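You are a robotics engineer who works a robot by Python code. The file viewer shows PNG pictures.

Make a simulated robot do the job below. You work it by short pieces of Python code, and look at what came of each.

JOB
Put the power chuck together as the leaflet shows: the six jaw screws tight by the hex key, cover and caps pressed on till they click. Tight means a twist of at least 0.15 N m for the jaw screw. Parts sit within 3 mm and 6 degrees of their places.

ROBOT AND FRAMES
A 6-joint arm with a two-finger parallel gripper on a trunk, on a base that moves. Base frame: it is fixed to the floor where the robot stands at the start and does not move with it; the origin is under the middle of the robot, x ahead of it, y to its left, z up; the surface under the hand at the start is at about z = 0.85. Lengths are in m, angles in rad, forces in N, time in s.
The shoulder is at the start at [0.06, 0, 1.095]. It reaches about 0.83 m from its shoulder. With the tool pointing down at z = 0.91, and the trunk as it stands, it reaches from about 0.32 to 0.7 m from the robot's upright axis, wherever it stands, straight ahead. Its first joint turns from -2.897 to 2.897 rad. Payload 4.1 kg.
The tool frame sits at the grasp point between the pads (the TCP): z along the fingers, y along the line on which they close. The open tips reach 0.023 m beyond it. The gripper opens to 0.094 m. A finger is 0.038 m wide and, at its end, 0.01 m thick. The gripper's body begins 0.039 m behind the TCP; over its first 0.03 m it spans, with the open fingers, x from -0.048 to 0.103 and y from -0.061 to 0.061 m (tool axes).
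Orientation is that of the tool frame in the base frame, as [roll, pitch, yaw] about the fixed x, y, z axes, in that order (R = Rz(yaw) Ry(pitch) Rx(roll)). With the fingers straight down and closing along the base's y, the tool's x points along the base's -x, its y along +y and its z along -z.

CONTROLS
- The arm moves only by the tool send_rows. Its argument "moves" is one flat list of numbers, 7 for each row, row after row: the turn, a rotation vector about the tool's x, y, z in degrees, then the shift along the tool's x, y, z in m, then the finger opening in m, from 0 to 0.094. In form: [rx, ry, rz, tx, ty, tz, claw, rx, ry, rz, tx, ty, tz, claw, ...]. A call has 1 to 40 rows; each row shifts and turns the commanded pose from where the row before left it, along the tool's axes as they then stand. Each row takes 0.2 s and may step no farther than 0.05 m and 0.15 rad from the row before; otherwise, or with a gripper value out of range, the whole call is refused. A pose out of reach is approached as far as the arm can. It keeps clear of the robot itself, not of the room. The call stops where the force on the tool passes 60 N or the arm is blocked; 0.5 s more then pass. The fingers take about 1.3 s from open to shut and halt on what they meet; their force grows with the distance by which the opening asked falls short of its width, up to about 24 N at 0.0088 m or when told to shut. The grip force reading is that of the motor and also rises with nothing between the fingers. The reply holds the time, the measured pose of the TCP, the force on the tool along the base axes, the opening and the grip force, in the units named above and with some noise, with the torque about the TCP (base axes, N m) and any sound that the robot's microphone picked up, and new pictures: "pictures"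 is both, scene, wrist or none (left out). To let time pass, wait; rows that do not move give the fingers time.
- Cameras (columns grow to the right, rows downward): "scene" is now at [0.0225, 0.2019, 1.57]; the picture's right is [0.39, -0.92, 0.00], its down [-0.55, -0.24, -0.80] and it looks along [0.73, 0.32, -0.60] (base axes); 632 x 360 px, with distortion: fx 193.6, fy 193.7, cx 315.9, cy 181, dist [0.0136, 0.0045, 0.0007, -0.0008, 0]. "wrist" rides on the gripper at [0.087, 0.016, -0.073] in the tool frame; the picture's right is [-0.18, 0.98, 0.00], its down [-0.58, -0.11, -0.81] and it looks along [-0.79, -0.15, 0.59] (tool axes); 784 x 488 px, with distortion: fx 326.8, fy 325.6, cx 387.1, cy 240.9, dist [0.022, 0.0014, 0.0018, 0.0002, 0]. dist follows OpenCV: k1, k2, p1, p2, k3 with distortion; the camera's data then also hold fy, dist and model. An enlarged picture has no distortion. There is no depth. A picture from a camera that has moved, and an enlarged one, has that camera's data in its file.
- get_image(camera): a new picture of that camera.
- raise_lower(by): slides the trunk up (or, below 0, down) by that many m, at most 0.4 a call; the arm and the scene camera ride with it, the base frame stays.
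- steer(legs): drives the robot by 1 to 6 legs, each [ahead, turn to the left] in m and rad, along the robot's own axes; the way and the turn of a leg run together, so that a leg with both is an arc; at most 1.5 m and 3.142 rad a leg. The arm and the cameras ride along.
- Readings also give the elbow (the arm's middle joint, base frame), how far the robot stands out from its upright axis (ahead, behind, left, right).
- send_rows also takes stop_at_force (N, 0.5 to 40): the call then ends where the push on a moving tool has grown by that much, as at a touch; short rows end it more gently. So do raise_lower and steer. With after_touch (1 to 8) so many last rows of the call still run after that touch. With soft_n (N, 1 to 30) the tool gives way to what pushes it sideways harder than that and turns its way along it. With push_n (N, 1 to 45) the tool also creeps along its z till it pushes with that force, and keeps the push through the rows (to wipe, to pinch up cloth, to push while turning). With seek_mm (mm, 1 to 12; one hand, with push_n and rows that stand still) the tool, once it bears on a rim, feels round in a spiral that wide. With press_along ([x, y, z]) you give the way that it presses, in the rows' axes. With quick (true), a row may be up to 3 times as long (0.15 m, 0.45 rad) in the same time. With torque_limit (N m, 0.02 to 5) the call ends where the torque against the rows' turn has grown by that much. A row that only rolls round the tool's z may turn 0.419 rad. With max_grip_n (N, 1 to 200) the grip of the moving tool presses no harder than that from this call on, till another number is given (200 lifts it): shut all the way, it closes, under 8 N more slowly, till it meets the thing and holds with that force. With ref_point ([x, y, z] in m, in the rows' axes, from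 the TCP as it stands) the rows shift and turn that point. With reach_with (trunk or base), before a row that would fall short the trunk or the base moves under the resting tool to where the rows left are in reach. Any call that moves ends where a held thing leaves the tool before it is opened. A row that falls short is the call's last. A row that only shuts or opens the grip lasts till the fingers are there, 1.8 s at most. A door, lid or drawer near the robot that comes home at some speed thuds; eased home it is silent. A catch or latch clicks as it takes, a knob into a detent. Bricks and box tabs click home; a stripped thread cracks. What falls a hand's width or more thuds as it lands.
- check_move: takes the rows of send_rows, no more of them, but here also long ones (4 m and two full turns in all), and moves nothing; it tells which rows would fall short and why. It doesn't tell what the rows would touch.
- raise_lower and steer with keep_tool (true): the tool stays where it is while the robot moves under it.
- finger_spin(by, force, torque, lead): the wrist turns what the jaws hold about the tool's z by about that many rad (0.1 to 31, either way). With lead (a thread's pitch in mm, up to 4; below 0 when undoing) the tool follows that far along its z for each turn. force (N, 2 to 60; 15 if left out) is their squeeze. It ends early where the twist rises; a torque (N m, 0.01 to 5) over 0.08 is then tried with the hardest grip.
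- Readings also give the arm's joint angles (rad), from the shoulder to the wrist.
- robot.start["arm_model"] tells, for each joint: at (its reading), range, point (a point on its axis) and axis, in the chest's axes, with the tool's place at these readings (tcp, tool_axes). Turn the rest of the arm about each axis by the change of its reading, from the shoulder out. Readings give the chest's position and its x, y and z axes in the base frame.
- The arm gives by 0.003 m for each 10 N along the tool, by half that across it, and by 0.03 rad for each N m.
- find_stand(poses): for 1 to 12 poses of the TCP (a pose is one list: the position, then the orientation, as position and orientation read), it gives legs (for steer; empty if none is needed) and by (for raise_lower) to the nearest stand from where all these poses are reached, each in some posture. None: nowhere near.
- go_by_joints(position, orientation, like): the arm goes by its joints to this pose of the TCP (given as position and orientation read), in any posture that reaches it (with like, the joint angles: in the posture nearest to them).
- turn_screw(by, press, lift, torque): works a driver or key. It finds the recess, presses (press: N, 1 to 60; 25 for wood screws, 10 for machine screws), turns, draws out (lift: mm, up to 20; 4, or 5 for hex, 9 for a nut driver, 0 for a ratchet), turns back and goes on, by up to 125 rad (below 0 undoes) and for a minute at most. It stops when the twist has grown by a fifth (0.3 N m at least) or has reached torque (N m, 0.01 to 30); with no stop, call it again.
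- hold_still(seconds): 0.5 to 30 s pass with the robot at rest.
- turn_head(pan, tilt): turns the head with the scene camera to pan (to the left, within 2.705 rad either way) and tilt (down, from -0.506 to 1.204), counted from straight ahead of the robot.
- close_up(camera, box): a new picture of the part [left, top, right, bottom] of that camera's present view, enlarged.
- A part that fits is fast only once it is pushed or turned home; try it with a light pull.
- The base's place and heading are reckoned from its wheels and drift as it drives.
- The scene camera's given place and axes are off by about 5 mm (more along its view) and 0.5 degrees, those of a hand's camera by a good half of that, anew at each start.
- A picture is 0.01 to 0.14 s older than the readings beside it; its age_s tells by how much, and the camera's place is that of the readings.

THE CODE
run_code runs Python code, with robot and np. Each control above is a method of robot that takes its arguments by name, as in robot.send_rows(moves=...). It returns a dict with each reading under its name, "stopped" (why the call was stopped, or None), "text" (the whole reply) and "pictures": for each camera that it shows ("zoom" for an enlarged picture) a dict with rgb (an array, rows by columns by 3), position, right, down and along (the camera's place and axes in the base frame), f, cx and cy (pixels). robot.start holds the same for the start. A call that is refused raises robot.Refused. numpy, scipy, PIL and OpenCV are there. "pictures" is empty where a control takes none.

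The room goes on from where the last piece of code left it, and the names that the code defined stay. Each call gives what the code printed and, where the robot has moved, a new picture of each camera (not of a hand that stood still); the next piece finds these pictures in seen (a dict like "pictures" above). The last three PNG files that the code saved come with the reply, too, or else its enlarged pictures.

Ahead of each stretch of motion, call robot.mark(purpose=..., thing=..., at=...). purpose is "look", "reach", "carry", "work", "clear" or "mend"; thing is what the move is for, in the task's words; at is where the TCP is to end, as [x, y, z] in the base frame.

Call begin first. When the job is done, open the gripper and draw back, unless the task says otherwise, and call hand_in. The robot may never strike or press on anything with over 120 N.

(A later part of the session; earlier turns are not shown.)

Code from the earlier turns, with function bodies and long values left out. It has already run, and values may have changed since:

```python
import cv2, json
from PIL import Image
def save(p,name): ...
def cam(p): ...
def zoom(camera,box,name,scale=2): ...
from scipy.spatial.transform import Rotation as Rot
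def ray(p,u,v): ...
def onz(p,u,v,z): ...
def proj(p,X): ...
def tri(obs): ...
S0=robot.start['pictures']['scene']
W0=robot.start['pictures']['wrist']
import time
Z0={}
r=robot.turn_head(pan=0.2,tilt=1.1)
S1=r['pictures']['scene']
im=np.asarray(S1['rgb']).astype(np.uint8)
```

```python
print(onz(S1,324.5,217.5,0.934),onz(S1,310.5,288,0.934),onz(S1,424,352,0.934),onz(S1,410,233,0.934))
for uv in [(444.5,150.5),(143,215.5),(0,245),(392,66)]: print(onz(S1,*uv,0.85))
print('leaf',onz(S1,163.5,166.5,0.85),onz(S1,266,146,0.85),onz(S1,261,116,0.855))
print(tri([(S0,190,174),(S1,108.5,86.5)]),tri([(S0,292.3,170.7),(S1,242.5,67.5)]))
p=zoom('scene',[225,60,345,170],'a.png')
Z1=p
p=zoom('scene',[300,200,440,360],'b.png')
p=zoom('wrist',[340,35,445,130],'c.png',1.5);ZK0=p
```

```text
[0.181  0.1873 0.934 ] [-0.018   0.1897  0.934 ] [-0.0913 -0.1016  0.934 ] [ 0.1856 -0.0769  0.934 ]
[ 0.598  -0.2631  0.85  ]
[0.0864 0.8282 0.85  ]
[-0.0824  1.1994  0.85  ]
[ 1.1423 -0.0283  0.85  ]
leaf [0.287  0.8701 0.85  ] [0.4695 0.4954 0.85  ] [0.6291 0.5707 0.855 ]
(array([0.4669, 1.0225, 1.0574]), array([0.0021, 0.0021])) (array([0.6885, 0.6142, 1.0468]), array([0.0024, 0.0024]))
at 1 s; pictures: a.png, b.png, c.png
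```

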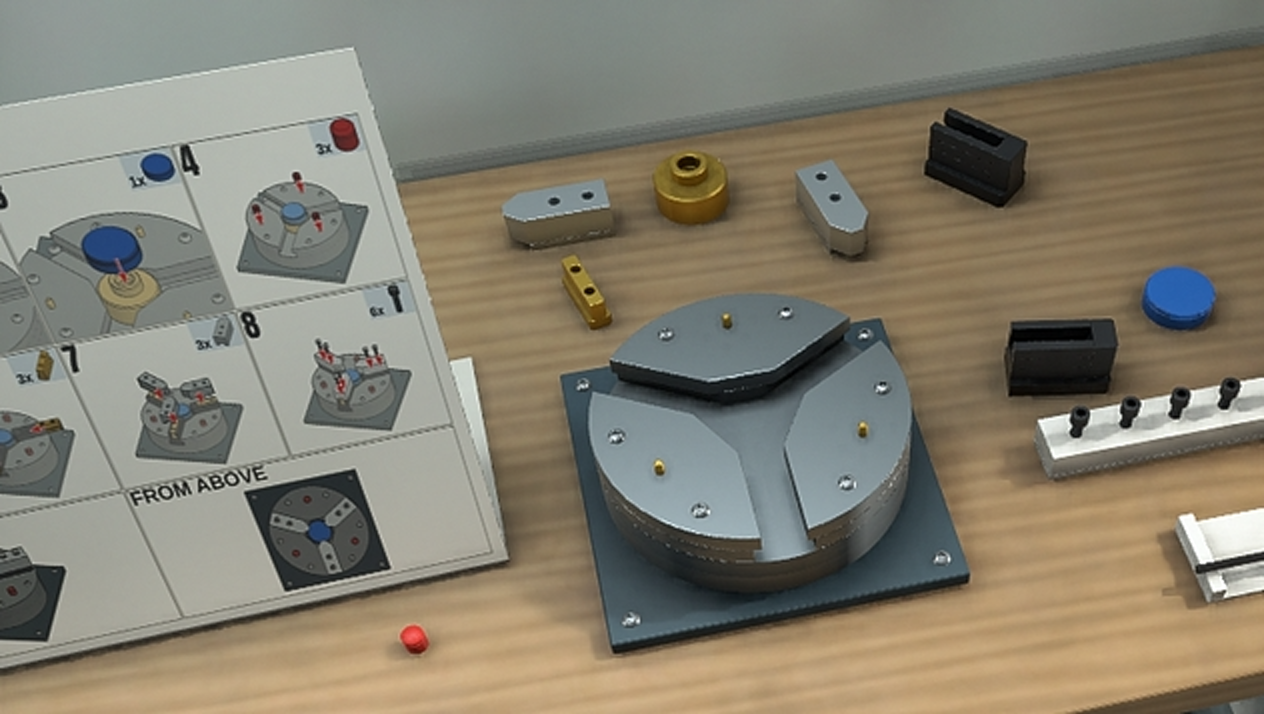

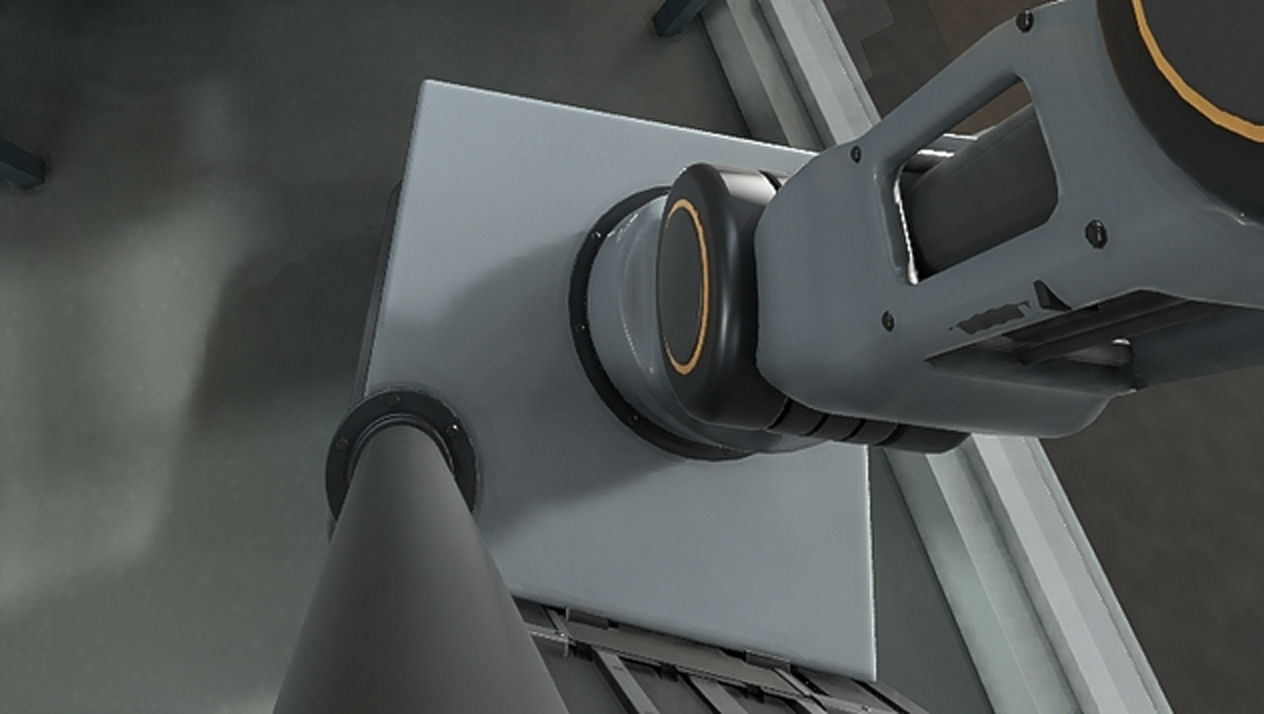

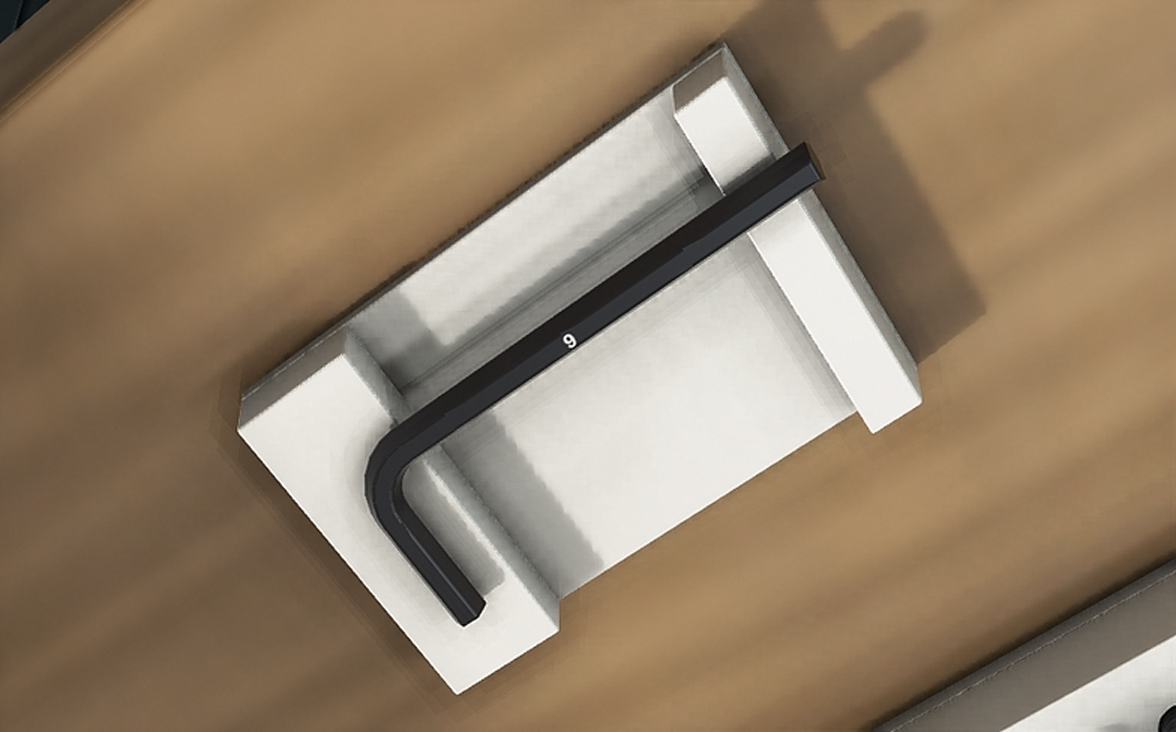

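```python
TH=0.438
A_=np.array([np.cos(TH),np.sin(TH),0]);B_=np.array([-np.sin(TH),np.cos(TH),0]);Zv=np.array([0,0,1.])
def ab(a,b,z=0): return a*A_+b*B_+z*Zv
def toab(P): P=np.array(P); return np.array([P@A_,P@B_,P[2]])
def Rdown(yaw):  # tool z down, tool x pointing at world angle yaw
    x=np.array([np.cos(yaw),np.sin(yaw),0]);z=-Zv;return np.stack([x,np.cross(z,x),z],1)
def rpy(R): return Rot.from_matrix(R).as_euler('xyz')
def Rof(o): return Rot.from_euler('xyz',o).as_matrix()
AM=robot.start['arm_model']
def fk(q,chest_p,chest_R,full=False):
    T=np.eye(4);pts=[]
    for i in range(7):
        ax=np.array(AM['axis'][i]);pt=np.array(AM['point'][i])
        pts.append((T@np.r_[pt,1])[:3])
        if np.linalg.norm(ax)<.5: continue
        R=Rot.from_rotvec(ax/np.linalg.norm(ax)*(q[i]-AM['at'][i])).as_matrix()
        M=np.eye(4);M[:3,:3]=R;M[:3,3]=pt-R@pt;T=T@M
    p=(T@np.r_[AM['tcp'],1])[:3];R=T[:3,:3]@np.array(AM['tool_axes']).T
    if full: return chest_p+chest_R@p,chest_R@R,[chest_p+chest_R@x for x in pts]
    return chest_p+chest_R@p,chest_R@R
print(fk(r['joint angles'],np.array(r['chest position']),np.array(r['chest axes']).T))
P={'hub':onz(S1,294,88.5,0.87),'jaw1':onz(S1,273.5,92,0.875),'jaw2':onz(S1,315.5,90.5,0.875),'bj1':onz(S1,337.5,82.5,0.885),'bj2':onz(S1,351,112,0.885),'tn2':onz(S1,277.7,104,0.865),'cover':onz(S1,369,105,0.86),'cap1':onz(S1,216.5,175.5,0.86),'cap2':onz(S1,252,158.5,0.86),'tn1':onz(S1,201,184,0.865),'key':onz(S1,381,145,0.87),'chuck':onz(S1,303.5,124.5,0.91)}
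for k,v in P.items(): print(k,v,toab(v))
Rd=Rdown(TH+np.pi)
def pose(p,R): return [float(x) for x in list(p)+list(rpy(R))]
for names in (['hub'],['jaw1'],['hub','chuck','bj1','jaw1'],['hub','chuck','bj1','jaw1','tn1','key']):
    print(names,robot.find_stand(poses=[pose([*P[n][:2],0.885],Rd) for n in names]))
```

```text
(array([0.4303, 0.0275, 1.2125]), array([[-1.    ,  0.    , -0.0023],
       [ 0.    ,  1.    , -0.0003],
       [ 0.0023, -0.0003, -1.    ]]))
hub [0.8282 0.459  0.87  ] [0.9447 0.0644 0.87  ]
jaw1 [0.7766 0.5501 0.875 ] [0.9366 0.1688 0.875 ]
jaw2 [0.8293 0.3481 0.875 ] [ 0.8986 -0.0365  0.875 ]
bj1 [0.8968 0.2482 0.885 ] [ 0.9174 -0.1556  0.885 ]
bj2 [0.7074 0.1571 0.885 ] [ 0.7073 -0.1578  0.885 ]
tn2 [0.7111 0.5111 0.865 ] [0.8607 0.1612 0.865 ]
cover [0.7981 0.0759 0.86  ] [ 0.7549 -0.2698  0.86  ]
cap1 [0.2861 0.6365 0.86  ] [0.529  0.4551 0.86  ]
cap2 [0.3899 0.5275 0.86  ] [0.5768 0.3123 0.86  ]
tn1 [0.2378 0.6749 0.865 ] [0.5016 0.5103 0.865 ]
key [0.5578 0.0091 0.87  ] [ 0.509  -0.2283  0.87  ]
chuck [0.5681 0.347  0.91  ] [0.6617 0.0733 0.91  ]
['hub'] {'stopped': None, 'text': 'legs: [[0.0, 0.38], [0.4039, 0.0], [0.0, -0.119]]\nby: -0.2', 'legs': [[0.0, 0.38], [0.4039, 0.0], [0.0, -0.119]], 'by': -0.2, 'pictures': {}}
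['jaw1'] {'stopped': None, 'text': 'legs: [[0.0, 0.785], [0.4243, 0.0], [0.0, -0.524]]\nby: -0.2', 'legs': [[0.0, 0.785], [0.4243, 0.0], [0.0, -0.524]], 'by': -0.2, 'pictures': {}}
['hub', 'chuck', 'bj1', 'jaw1'] {'stopped': None, 'text': 'legs: [[0.0, 0.38], [0.4039, 0.0], [0.0, -0.119]]\nby: -0.2', 'legs': [[0.0, 0.38], [0.4039, 0.0], [0.0, -0.119]], 'by': -0.2, 'pictures': {}}
['hub', 'chuck', 'bj1', 'jaw1', 'tn1', 'key'] {'stopped': None, 'text': 'legs: [[0.0, 0.785], [0.4243, 0.0], [0.0, -0.524]]\nby: -0.2', 'legs': [[0.0, 0.785], [0.4243, 0.0], [0.0, -0.524]], 'by': -0.2, 'pictures': {}}
at 1 s; pictures: scene, wrist
```

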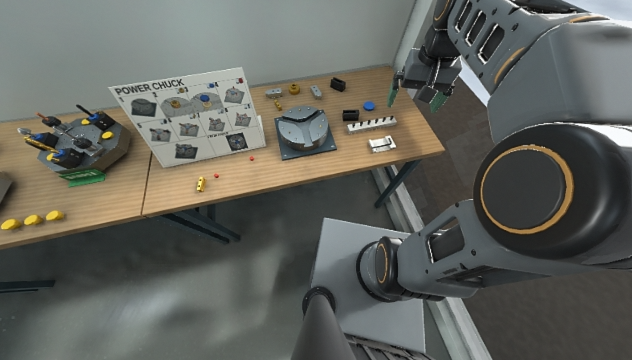

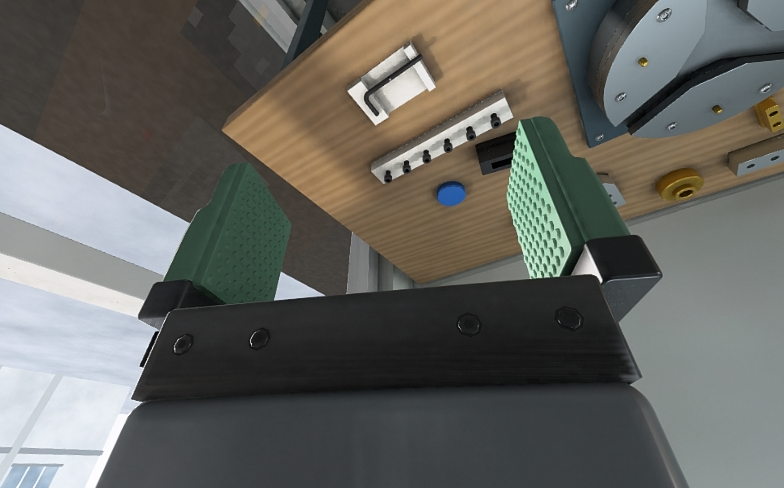

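```python
from scipy.spatial.transform import Slerp
from scipy.interpolate import CubicSpline
class St: pass
st=St(); st.r=r; st.grip=0.094
LOG=[]
def upd(r,show=True):
    st.r=r; st.p=np.array(r['position']); st.R=Rof(r['orientation'])
    LOG.append({k:v for k,v in r.items() if k!='pictures'})
    if show:
        extra=[l for l in r['text'].split('\n') if not any(l.startswith(k) for k in ('t:','position','orientation','contact_force','torque:','gripper_','joint angles','elbow','trunk travel','robot x','stands out','chest ','head pan'))]
        print('t',r['t'],'p',np.array(r['position']),'ab',toab(r['position']),'rpy',r['orientation'],'F',r['contact_force'],'T',r['torque'],'w',r['gripper_width'],'gf',r['gripper_force'],'stop',r['stopped'],extra)
    return r
upd(r)
def rows_from(poses,p0=None,R0=None):
    p=st.p if p0 is None else p0; R=st.R if R0 is None else R0; out=[]
    for (q,Q,g) in poses:
        out+=list(np.degrees(Rot.from_matrix(R.T@Q).as_rotvec()))+list(R.T@(q-p))+[float(np.clip(g,0,0.094))]
        p,R=q,Q
    return [float(x) for x in out]
def path(wps,v=0.04,w=0.14,blend=0.04,ease=True,g0=None,p0=None,R0=None,wr=None):
    """wps: list of (p,R,grip); rounded corners, eased ends; returns row poses"""
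    P=[st.p if p0 is None else p0]+[np.array(x[0],float) for x in wps]
    Rs=[st.R if R0 is None else R0]+[x[1] for x in wps]
    G=[st.grip if g0 is None else g0]+[x[2] for x in wps]
    L=[max(np.linalg.norm(P[i+1]-P[i])/v,Rot.from_matrix(Rs[i].T@Rs[i+1]).magnitude()/w,1e-3) for i in range(len(wps))]
    s=np.r_[0,np.cumsum(L)];sl=Slerp(s,Rot.from_matrix(np.array(Rs)));P=np.array(P)
    def lin(u): return np.array([np.interp(u,s,P[:,k]) for k in range(3)])
    def pos(u):
        for i in range(1,len(s)-1):
            b=min(blend/v,L[i-1]*0.5,L[i]*0.5)
            if b>0 and abs(u-s[i])<b:
                t=(u-s[i]+b)/(2*b); return (1-t)**2*lin(s[i]-b)+2*t*(1-t)*P[i]+t*t*lin(s[i]+b)
        return lin(u)
    T=s[-1]
    if ease and T>1.2:
        n=int(np.ceil(T+1.2)); wt=np.ones(n); wt[0]=0.55; wt[-1]=0.4
        if n>3: wt[-2]=0.85
        us=np.cumsum(wt)/wt.sum()*T
    else:
        n=max(1,int(np.ceil(T))); us=np.arange(1,n+1)/n*T
    us=np.minimum(us,T)
    return [(pos(u),sl(u).as_matrix(),float(np.interp(u,s,G))) for u in us]
def send(poses,show=True,**kw):
    r=None
    p0,R0=st.p,st.R
    for i in range(0,len(poses),40):
        ch=poses[i:i+40]
        r=robot.send_rows(moves=rows_from(ch,p0,R0),**kw)
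        st.grip=ch[-1][2]; st.tp,st.tR=ch[-1][0],ch[-1][1]
        upd(r,show)
        p0,R0=st.p,st.R
        if r['stopped']: break
    return r
def chk(poses):
    p0,R0=st.p,st.R
    for i in range(0,len(poses),40):
        if i==0: print(robot.check_move(moves=rows_from(poses[:40]))['text'])
    if len(poses)>40: print('(only first 40 rows checked)')
def Rerr(Ra,Rb): return np.degrees(Rot.from_matrix(Rb@Ra.T).as_rotvec())
# max reach
best=0
for q4 in np.linspace(0.035,0.6,30):
    _,_,pts=fk([0,0,0,q4,0,0,0],np.zeros(3),np.eye(3),True); d=np.linalg.norm(pts[5]-pts[1]); 
    if d>best: best=d;bq=q4
print('max reach',best,bq)
tp=np.array([0.45,0.03,1.17]);tR=Rdown(-np.pi/2)
ps=path([(tp,tR,0.05)])
chk(ps)
robot.mark(purpose='reach',thing='hub',at=list(tp))
r=send(ps,pictures='both')
print(st.p-tp,Rerr(tR,st.R),r['joint angles'],r['stands out'])
W1=r['pictures']['wrist']
```

```text
t 1.3 p [0.4294 0.0268 1.2135] ab [ 0.4002 -0.1579  1.2135] rpy [-3.141, 0.001, -3.14] F [0.0, -0.1, -0.4] T [0.01, 0.01, 0.0] w 0.0939 gf 0.0 stop None []
max reach 0.6529066028643237 0.22982758620689653
every row is in reach
t 4.8 p [0.4503 0.0299 1.1693] ab [ 0.4205 -0.1639  1.1693] rpy [3.136, -0.004, -1.574] F [0.4, 0.1, 0.3] T [-0.01, -0.03, 0.02] w 0.0502 gf 0.0 stop None ["joints allow a turn about the tool's z of: [4.363, -1.396]"]
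[ 0.0003 -0.0001 -0.0007] [-0.2287  0.3208 -0.1842] [-0.077, 0.072, 0.0, 1.775, -0.002, 1.3, -1.491] [0.499, 0.255, 0.29, 0.268]
at 5 s; pictures: scene, wrist
```

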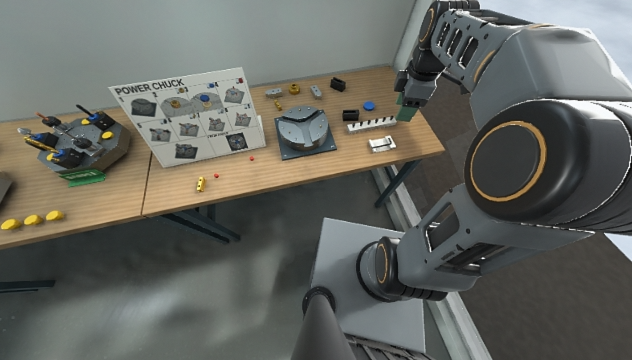

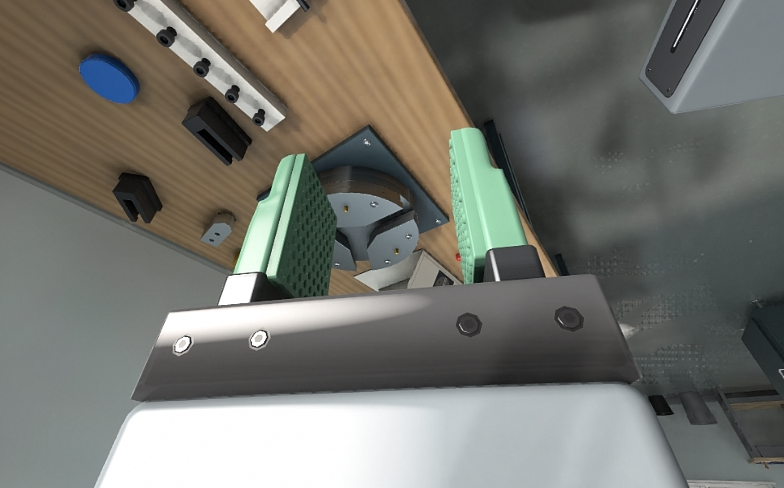

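```python
X,res=tri([(S1,324.5,217.5),(W1,673,113.5)]);print(X,res)
o,d=ray(W1,640,78)
t=((X-o)[:2]@d[:2])/(d[:2]@d[:2]);print(o+t*d)
p=zoom('wrist',[600,0,784,130],'a.png',1.5)
p=zoom('wrist',[300,110,480,300],'b.png',1.5);ZW1=p
p=zoom('wrist',[70,0,320,250],'c.png',1.5)
```

```text
[0.1815 0.1885 0.9355] [0.0015 0.0015]
[0.1827 0.1897 0.8638]
at 5 s; pictures: a.png, b.png, c.png
```

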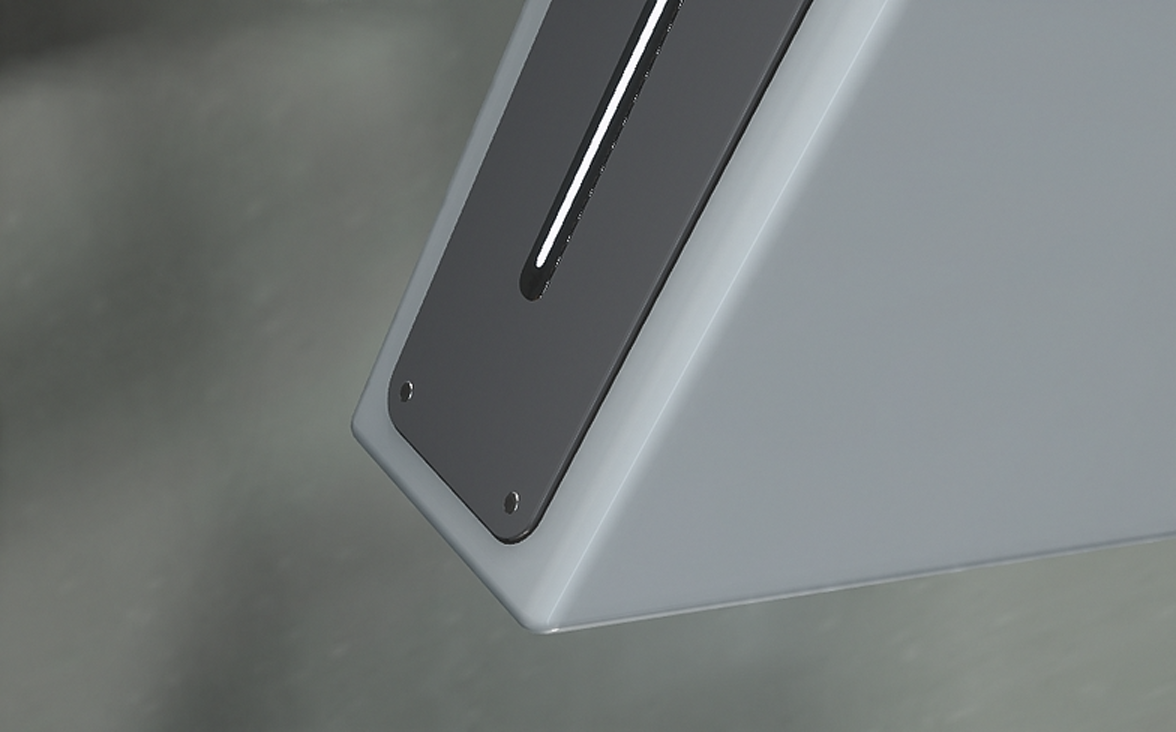

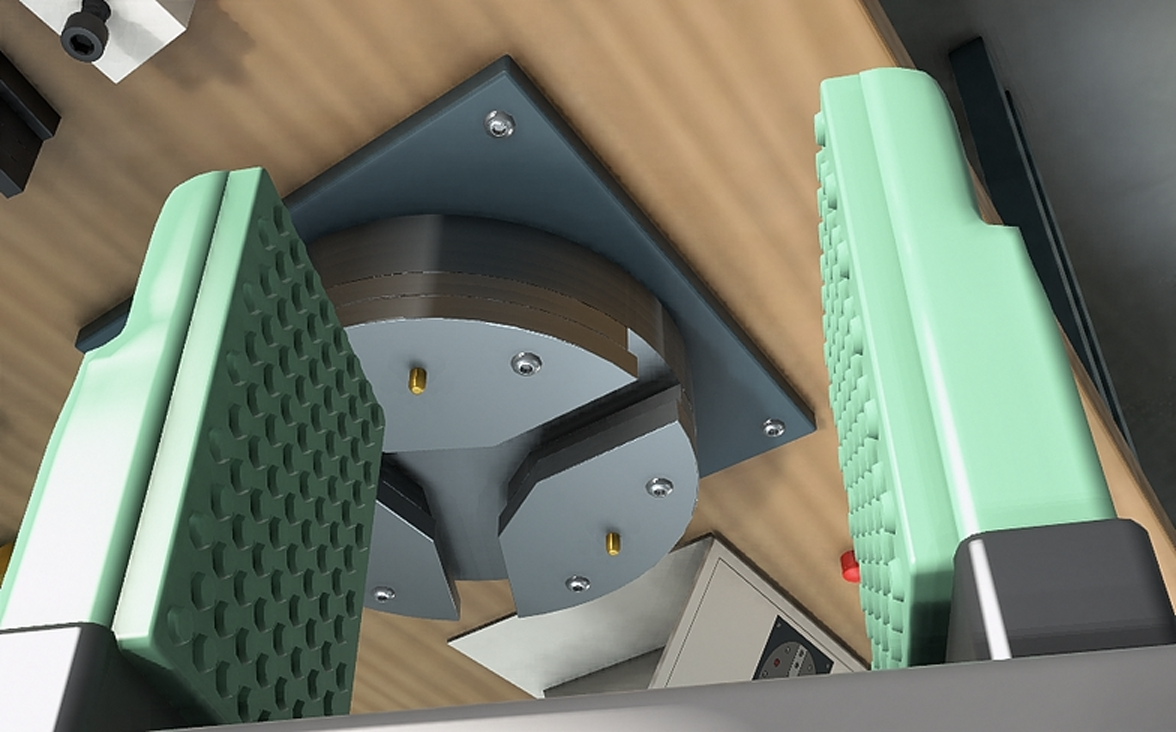

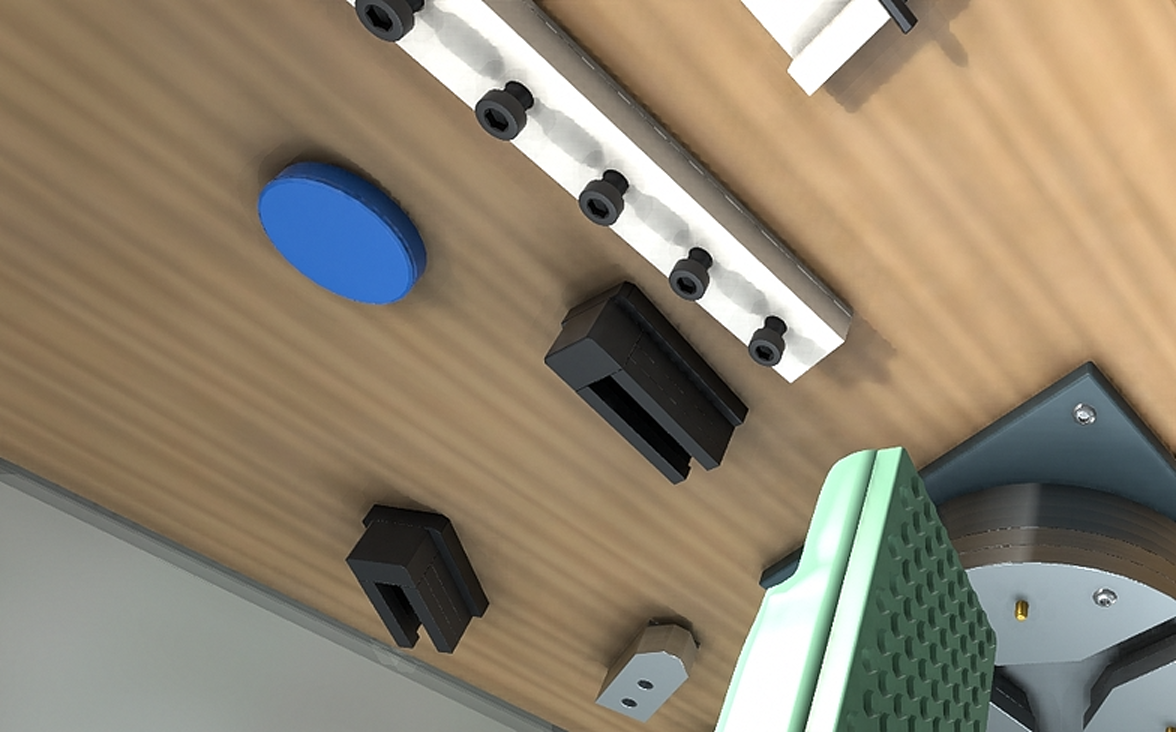

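```python
robot.mark(purpose='reach',thing='hub',at=[float(x) for x in ab(0.72,0.03,1.21)])
r=upd(robot.raise_lower(by=0.04))
r=upd(robot.steer(legs=[[0,0.438],[0.27,0]]))
print(r['text'])
```

```text
t 5.9 p [0.4506 0.0303 1.2085] ab [ 0.4209 -0.1637  1.2085] rpy [3.136, -0.004, -1.574] F [-1.0, 0.7, 0.3] T [0.0, -0.02, 0.0] w 0.0502 gf 0.1 stop None []
t 9.2 p [0.6397 0.3291 1.2106] ab [0.7189 0.0267 1.2106] rpy [3.137, -0.002, -1.143] F [-0.1, -0.4, 0.6] T [0.03, -0.03, 0.0] w 0.0502 gf 0.1 stop None []
t: 9.2
position: [0.6397, 0.3291, 1.2106]
orientation: [3.137, -0.002, -1.143]
contact_force: [-0.1, -0.4, 0.6]
torque: [0.03, -0.03, 0.0]
gripper_width: 0.0502
gripper_force: 0.1
joint angles: [-0.077, 0.07, 0.0, 1.777, -0.002, 1.3, -1.489]
elbow: [0.3492, 0.1705, 1.4461]
trunk travel left (down, up): [-0.565, 0.025]
robot x, y, heading: [0.2424, 0.1129, 0.428]
stands out: [0.497, 0.258, 0.29, 0.268]
chest position: [0.2421, 0.1131, 1.1356]
chest axes: [[0.9085, 0.4179, 0.0008], [-0.4179, 0.9085, -0.0001], [-0.0008, -0.0003, 1.0]]
head pan, tilt: [0.199, 1.1]
at 9 s; pictures: scene, wrist
```

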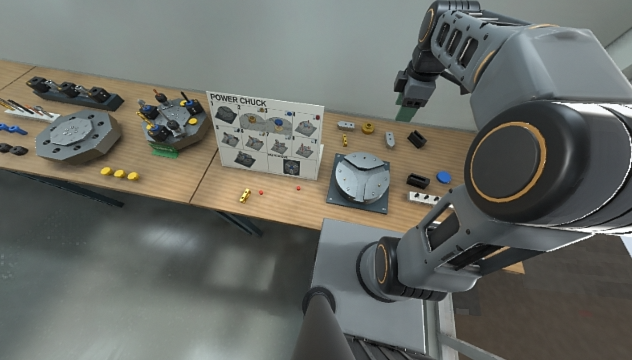

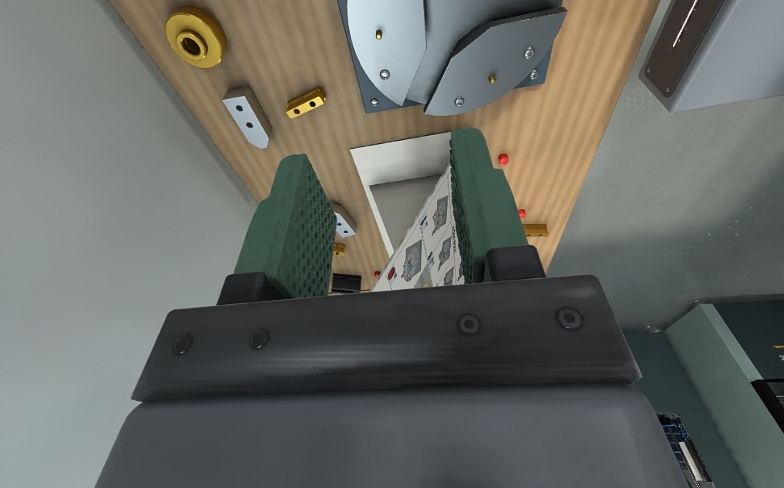

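```python
W2=seen['wrist'];S2=seen['scene']
ZW2a=zoom('wrist',[300,185,440,300],'a.png',1.5)
ZS2=zoom('scene',[318,143,402,221],'b.png',2)
ZW2b=zoom('wrist',[155,0,335,155],'c.png',1.5)
ZW2c=robot.close_up(camera='wrist',box=[330,0,575,130])['pictures']['zoom']
for n,(u,v,z) in dict(jaw3=(345,220,.875),tn3=(339,249,.865),bj3=(346,283,.885),cap3=(377.5,273.5,.86),leafbase=(350,148,.85),hub=(191,45,.885),cap2=(503.5,159,.86),cap1=(522,213,.86),tn1=(536,231,.865)).items(): print(n,toab(onz(W2,u,v,z)))
print(toab(tri([(S2,324.5,106.5),(S0,292.3,170.7),(S1,242.5,67.5)])[0]),toab(tri([(S2,205.5,90.5),(S0,190,174),(S1,108.5,86.5)])[0]))
```

```text
jaw3 [0.8718 0.4004 0.875 ]
tn3 [0.9189 0.5058 0.865 ]
bj3 [0.9373 0.6241 0.885 ]
cap3 [0.8599 0.6358 0.86  ]
leafbase [0.821  0.2567 0.85  ]
hub [0.9457 0.0615 0.885 ]
cap2 [0.5794 0.32   0.86  ]
cap1 [0.5324 0.4656 0.86  ]
tn1 [0.4987 0.5242 0.865 ]
[0.7876 0.2514 1.1079] [0.79   0.6796 1.1003]
at 9 s; pictures: a.png, b.png, c.png
```

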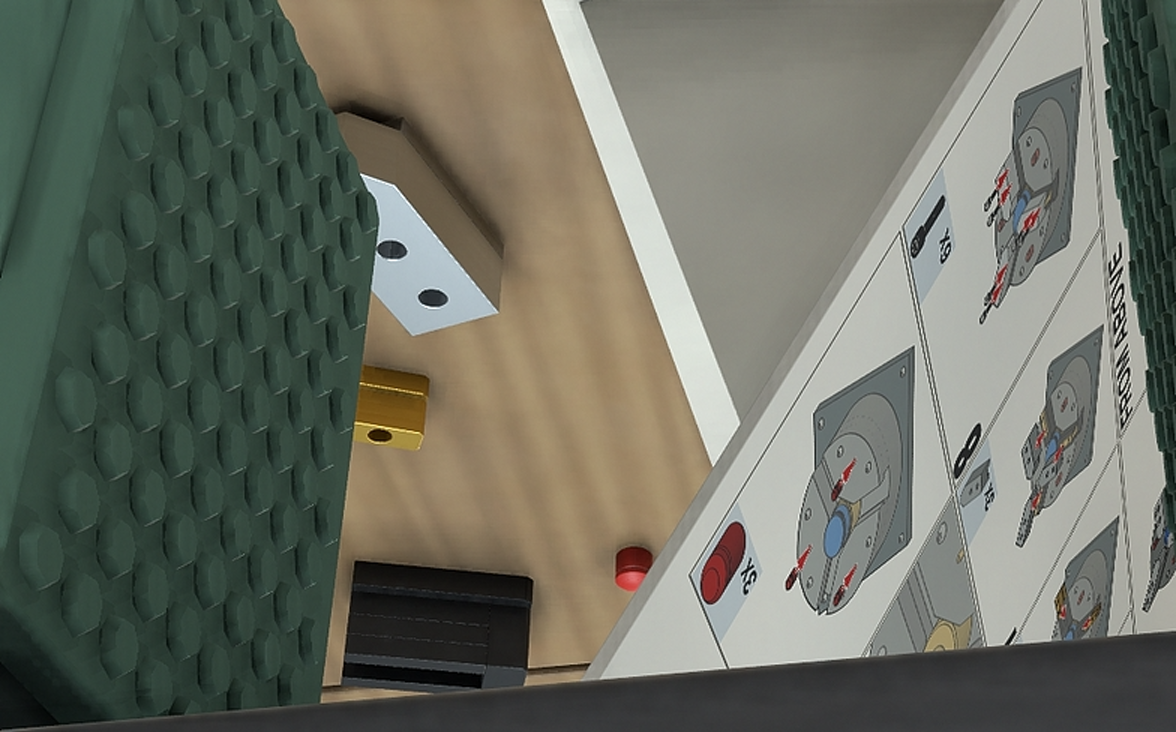

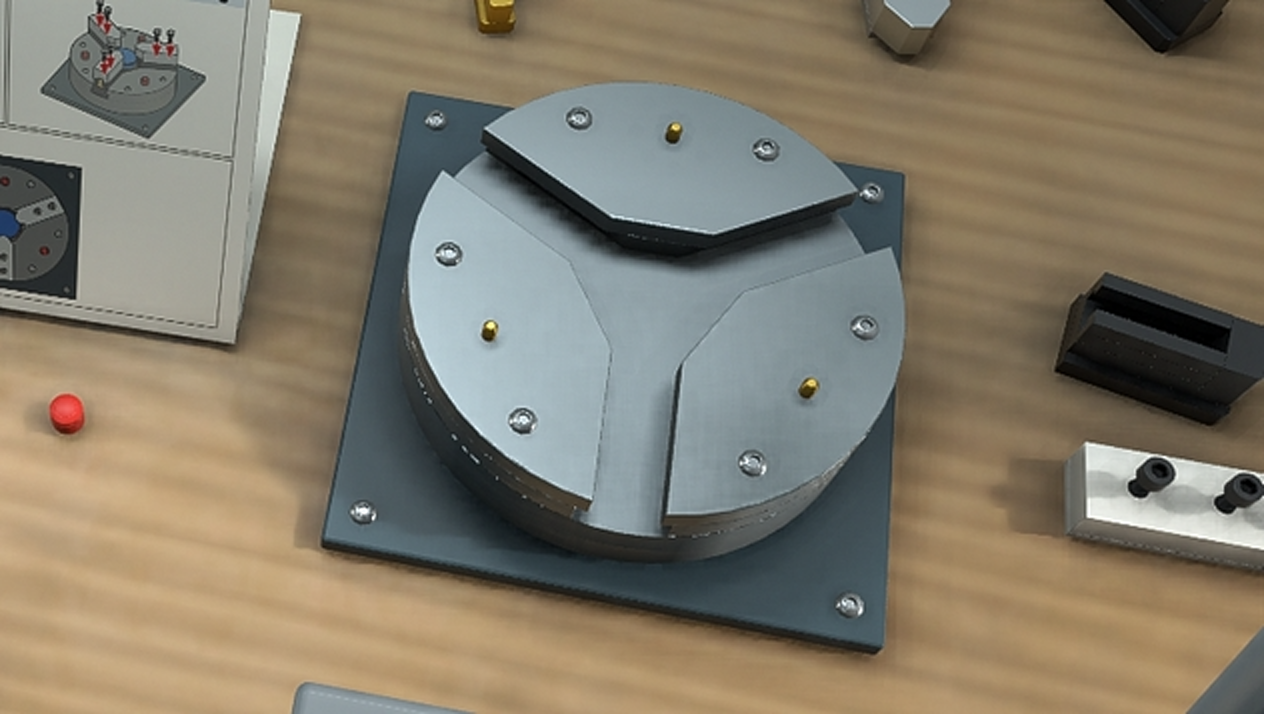

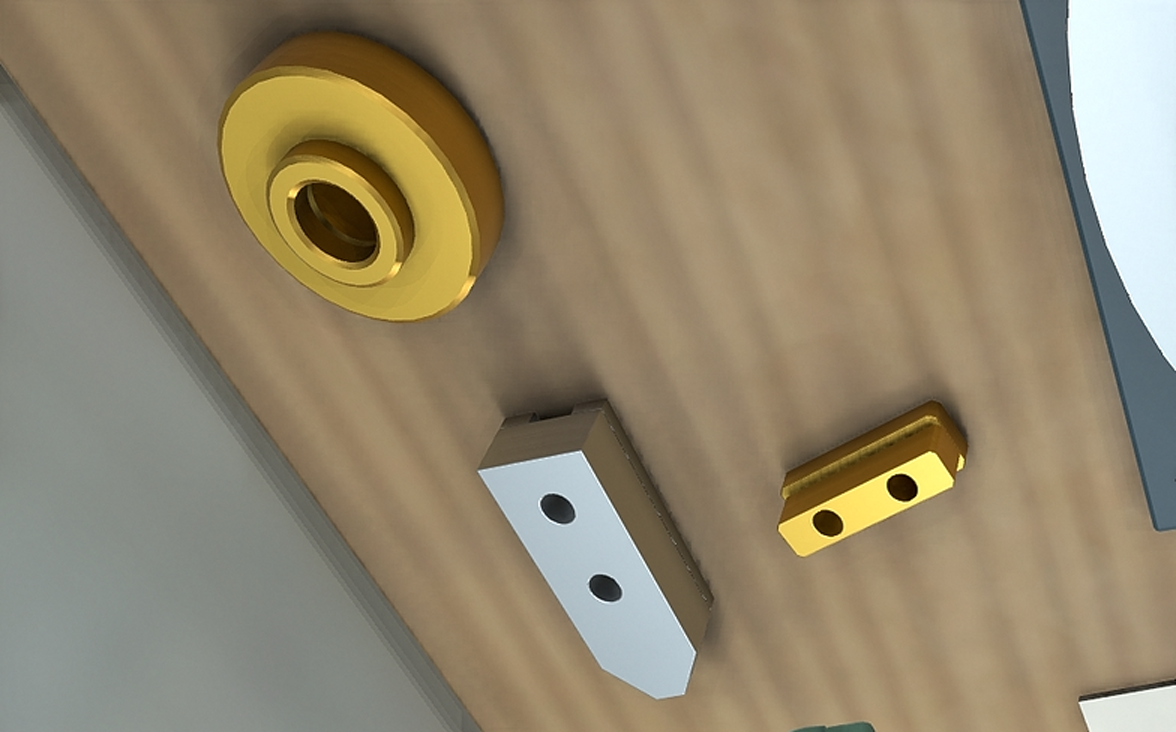

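```python
def mosaic(camera,box,zoomf=3.0):
    W,H=(784,488) if camera=='wrist' else (632,360)
    tw,th=W/zoomf,H/zoomf
    x0,y0,x1,y1=box
    nx=max(1,int(np.ceil((x1-x0-tw)/(tw*0.9)))+1); ny=max(1,int(np.ceil((y1-y0-th)/(th*0.9)))+1)
    xs=np.linspace(x0,x1-tw,nx) if x1-x0>tw else [min(max(0,(x0+x1-tw)/2),W-tw)]
    ys=np.linspace(y0,y1-th,ny) if y1-y0>th else [min(max(0,(y0+y1-th)/2),H-th)]
    tiles=[robot.close_up(camera=camera,box=[float(x),float(y),float(x+tw),float(y+th)])['pictures']['zoom'] for y in ys for x in xs]
    f=float(np.mean([t['f'] for t in tiles]))
    lo=np.min([[-t['cx']/t['f'],-t['cy']/t['f']] for t in tiles],0)*f
    hi=np.max([[(t['rgb'].shape[1]-1-t['cx'])/t['f'],(t['rgb'].shape[0]-1-t['cy'])/t['f']] for t in tiles],0)*f
    cx,cy=-lo; Wm,Hm=(np.ceil(hi-lo)+1).astype(int)
    acc=np.zeros((Hm,Wm,3),np.float32);wt=np.zeros((Hm,Wm),np.float32)
    for t in tiles:
        s=f/t['f'];M=np.array([[s,0,cx-s*t['cx']],[0,s,cy-s*t['cy']]])
        h,w=t['rgb'].shape[:2]
        ww=np.minimum(np.minimum(np.arange(w),np.arange(w)[::-1])[None,:],np.minimum(np.arange(h),np.arange(h)[::-1])[:,None]).astype(np.float32);ww=np.clip(ww,0,20)
        a=cv2.warpAffine(np.asarray(t['rgb']).astype(np.float32),M,(int(Wm),int(Hm)),flags=cv2.INTER_CUBIC,borderMode=cv2.BORDER_REPLICATE);b=cv2.warpAffine(ww,M,(int(Wm),int(Hm)))
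        acc+=a*b[...,None];wt+=b
    out=dict(rgb=np.clip(acc/np.maximum(wt,1e-6)[...,None],0,255).astype(np.uint8),f=f,cx=float(cx),cy=float(cy),cam=camera,tp=st.p.copy(),tR=st.R.copy(),q=list(st.r['joint angles']),w=st.r['gripper_width'])
    for k in ('position','right','down','along'): out[k]=np.mean([t[k] for t in tiles],0)
    out['spread']=np.ptp([t['position'] for t in tiles],axis=0)
    return out
def tiny():
    pass
def show(p,name,box=None,size=1200,pts=None,lines=None,grid=True,gamma=1.0):
    im=np.asarray(p['rgb']).astype(np.uint8);H,W=im.shape[:2]
    x0,y0,x1,y1=[int(round(v)) for v in (box if box is not None else (0,0,W,H))]
    s=size/max(x1-x0,(y1-y0)*1.3)
    M=np.array([[s,0,-s*x0],[0,s,-s*y0]])
    src=im if s>0.8 else cv2.GaussianBlur(im,(0,0),0.4/s)
    o=cv2.warpAffine(src,M,(int((x1-x0)*s),int((y1-y0)*s)),flags=cv2.INTER_CUBIC)
    if gamma!=1: o=(255*(o/255.)**gamma).astype(np.uint8)
    o=np.ascontiguousarray(o)
    if grid:
        stp=[k for k in (5,10,20,50,100,200,500) if k*s>=70][0]
        for x in range(-(-x0//stp)*stp,x1,stp):
            X=int((x-x0)*s);cv2.line(o,(X,0),(X,8),(255,255,0),1);cv2.putText(o,str(x),(X+2,20),0,0.4,(255,255,0),1,cv2.LINE_AA)
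        for y in range(-(-y0//stp)*stp,y1,stp):
            Y=int((y-y0)*s);cv2.line(o,(0,Y),(8,Y),(255,255,0),1);cv2.putText(o,str(y),(10,Y+4),0,0.4,(255,255,0),1,cv2.LINE_AA)
    if lines is not None:
        for L in lines:
            L=np.asarray(L);q=np.round(((L-[x0,y0])*s)*16).clip(-1e6,1e6).astype(np.int32)
            cv2.polylines(o,[q],False,(255,0,255),1,cv2.LINE_AA,4)
    if pts is not None:
        for u,v in np.asarray(pts).reshape(-1,2):
            c=(int(round((u-x0)*s*16)),int(round((v-y0)*s*16)))
            if abs(c[0])<1e6 and abs(c[1])<1e6: cv2.circle(o,c,24,(0,255,0),-1,cv2.LINE_AA,4)
    Image.fromarray(o).save(name); return s
t0=time.time()
M2=mosaic('wrist',[130,0,600,300],3);print(time.time()-t0,M2['rgb'].shape,M2['f'],M2['spread'])
t0=time.time()
MS2=mosaic('scene',[235,110,460,220],6);print(time.time()-t0,MS2['rgb'].shape,MS2['f'],MS2['spread'])
print(show(M2,'a.png',size=1400),show(MS2,'b.png',size=1350))
```

```text
5.89242696762085 (899, 1407, 3) 982.15 [0. 0. 0.]
4.445085048675537 (655, 1343, 3) 1155.25 [0. 0. 0.]
0.9950248756218906 1.0052122114668651
at 9 s; pictures: a.png, b.png
```

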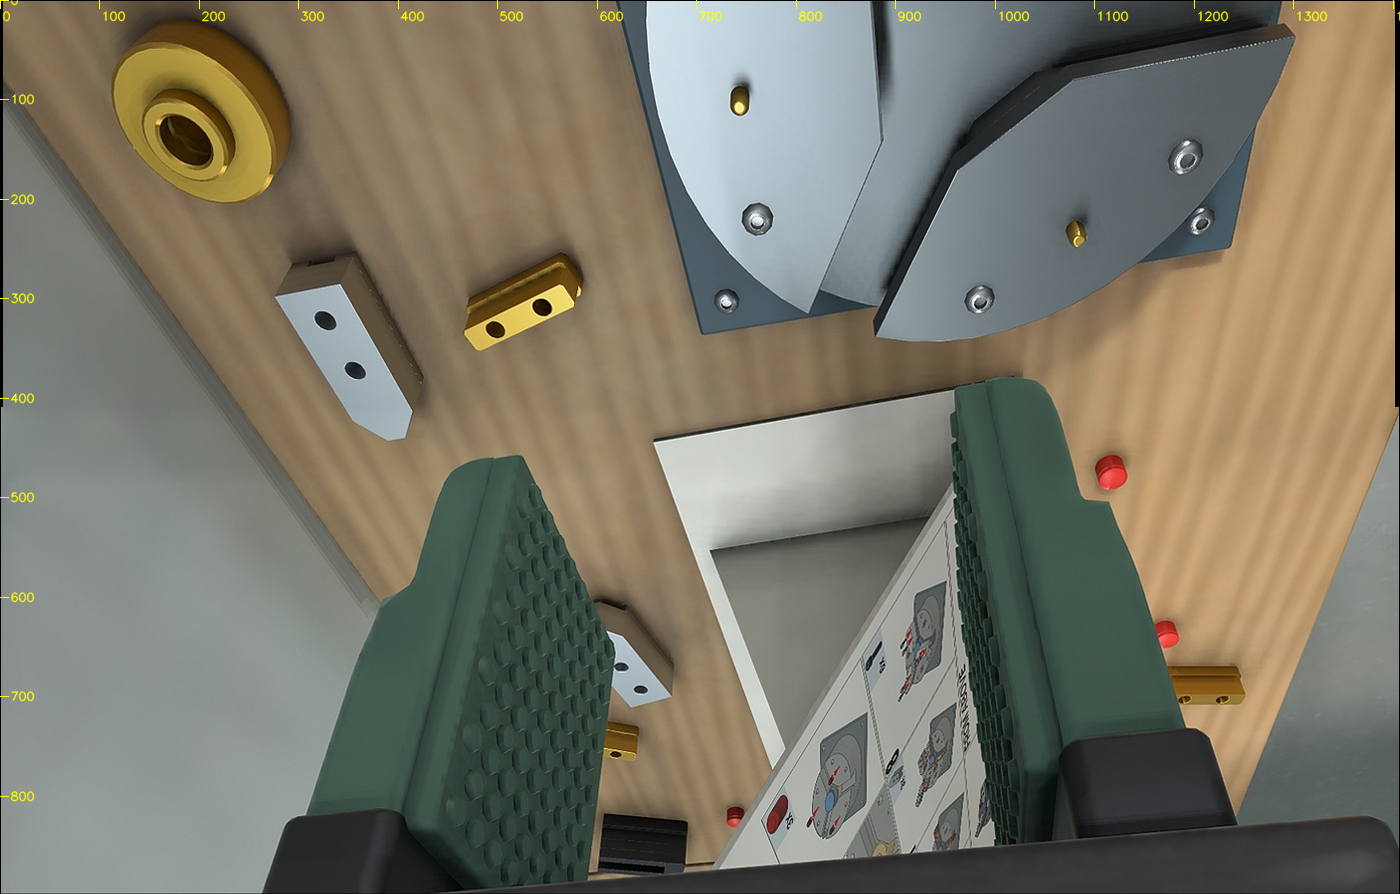

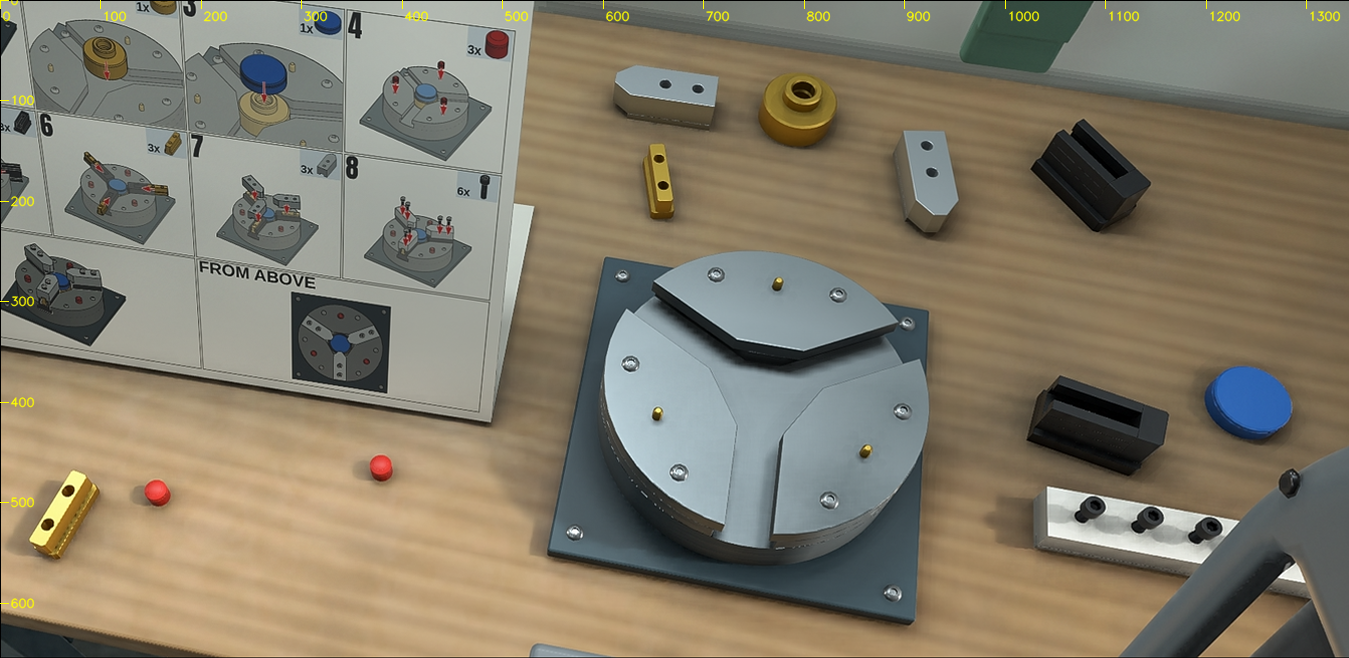

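```python
_show=show; VIEW={}
def show(p,name,box=None,**kw):
    s=_show(p,name,box=box,**kw); x0,y0=(0,0) if box is None else (int(round(box[0])),int(round(box[1])))
    VIEW[name[0]]=(p,s,x0,y0); return s
def D(n,u,v):
    p,s,x0,y0=VIEW[n]; return (p,u/s+x0,v/s+y0)
VIEW['a']=(M2,0.99502,0,0);VIEW['b']=(MS2,1.00521,0,0)
pairs={'hub top':((186,141),(803.5,89)),'jaw1 h1':((325,320.5),(697.5,89)),'jaw1 h2':((355,370.5),(665.5,84.5)),'tn2 h1':((495.5,329.5),(659,158.5)),'tn2 h2':((542,307),(663,185)),
'scrB':((757.5,220.5),(716,273)),'scrL1':((980,301),(630.5,363)),'scrL2':((1187,159),(678.5,471)),'nipB':((739.5,107),(777.5,281)),'nipL':((1078,240),(657,411)),
'cornB_out':((807.5,313),(652.5,286)),'cornL_out':((874,336),(626,309)),'cornB_in':((882.5,140),(735,341.5)),'cornL_in1':((957,170),(708,365)),'cornL_in2':((1073,80),(737,426)),'cornL_out2':((1294,37),(724,524)),
'plateBL':((703,333),(605,257)),'plateFL':((1230,247),(548,550)),'pscrBL':((727,302),(622.5,275)),'pscrFL':((1201,222),(574,532)),'leafbase':((654,442),(533.5,206)),'cap2':((1112,476),(380.5,464.5))}
for k,(a,b) in pairs.items():
    X,res=tri([D('a',*a),D('b',*b)]);print(k,toab(X),res[0].round(4))
```

```text
hub top [0.9409 0.0603 0.8965] 0.0012
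jaw1 h1 [0.9345 0.1401 0.8879] 0.0004
jaw1 h2 [0.9343 0.1652 0.8882] 0.0002
tn2 h1 [0.8642 0.1609 0.8839] 0.0001
tn2 h2 [0.8398 0.1548 0.8839] 0.0002
scrB [0.7345 0.1127 0.9314] 0.0001
scrL1 [0.656  0.1597 0.9307] 0.0007
scrL2 [0.5855 0.1205 0.9315] 0.0004
nipB [0.7323 0.073  0.9366] 0.0
nipL [0.6215 0.1391 0.9366] 0.0007
cornB_out [0.7218 0.1537 0.9256] 0.0017
cornL_out [0.6977 0.1681 0.9282] 0.0007
cornB_in [0.687  0.0953 0.9275] 0.0009
cornL_in1 [0.6634 0.1101 0.9302] 0.0004
cornL_in2 [0.6246 0.0885 0.9293] 0.0008
cornL_out2 [0.5571 0.0897 0.9295] 0.0006
plateBL [0.7757 0.1879 0.872 ] 0.0001
plateFL [0.5429 0.1915 0.8728] 0.0011
pscrBL [0.7607 0.1733 0.8748] 0.0002
pscrFL [0.5575 0.1769 0.8745] 0.0009
leafbase [0.8174 0.2483 0.8644] 0.0001
cap2 [0.5817 0.3112 0.8719] 0.001
at 9 s; pictures: none, as the robot has not moved
```

```python
print('back edge',toab(onz(*D('a',0,80),0.86)),toab(onz(*D('a',380,602),0.86)))
def Rab(ang):  # tool down; tool x (camera side) pointing at angle ang (deg) from +a towards +b
    return Rdown(TH+np.radians(ang))
def go(wps,purpose=None,thing=None,check=True,pkw={},**kw):
    ps=path(wps,**pkw)
    if check:
        t=robot.check_move(moves=rows_from(ps[:40]))['text']
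        if 'every row is in reach' not in t: print('CHECK:',t); raise RuntimeError('reach')
    if purpose: robot.mark(purpose=purpose,thing=thing,at=[float(x) for x in wps[-1][0]])
    r=send(ps,**kw)
    print('   err mm',((st.p-wps[-1][0])*1000).round(1),'deg',Rerr(wps[-1][1],st.R).round(2),'q',r['joint angles'])
    return r
r=go([(ab(0.941,0.060,0.975),Rab(-90),0.045)],'reach','hub')
M3=mosaic('wrist',[200,0,620,300],3);show(M3,'a.png',size=1200)
```

```text
back edge [1.0183 0.0371 0.86  ] [1.0225 0.3358 0.86  ]
t 11.8 p [0.826  0.4518 0.9724] ab [0.9396 0.0588 0.9724] rpy [-3.139, -0.001, -1.135] F [-0.7, -0.7, 0.1] T [0.01, -0.02, 0.02] w 0.0451 gf 0.0 stop None ["joints allow a turn about the tool's z of: [4.363, -1.396]"]
   err mm [-0.7 -1.6 -2.6] deg [ 0.01 -0.16 -0.13] q [-0.108, 1.07, 0.0, 0.916, 0.0, 1.154, -1.466]
at 12 s; pictures: scene, wrist, a.png
```

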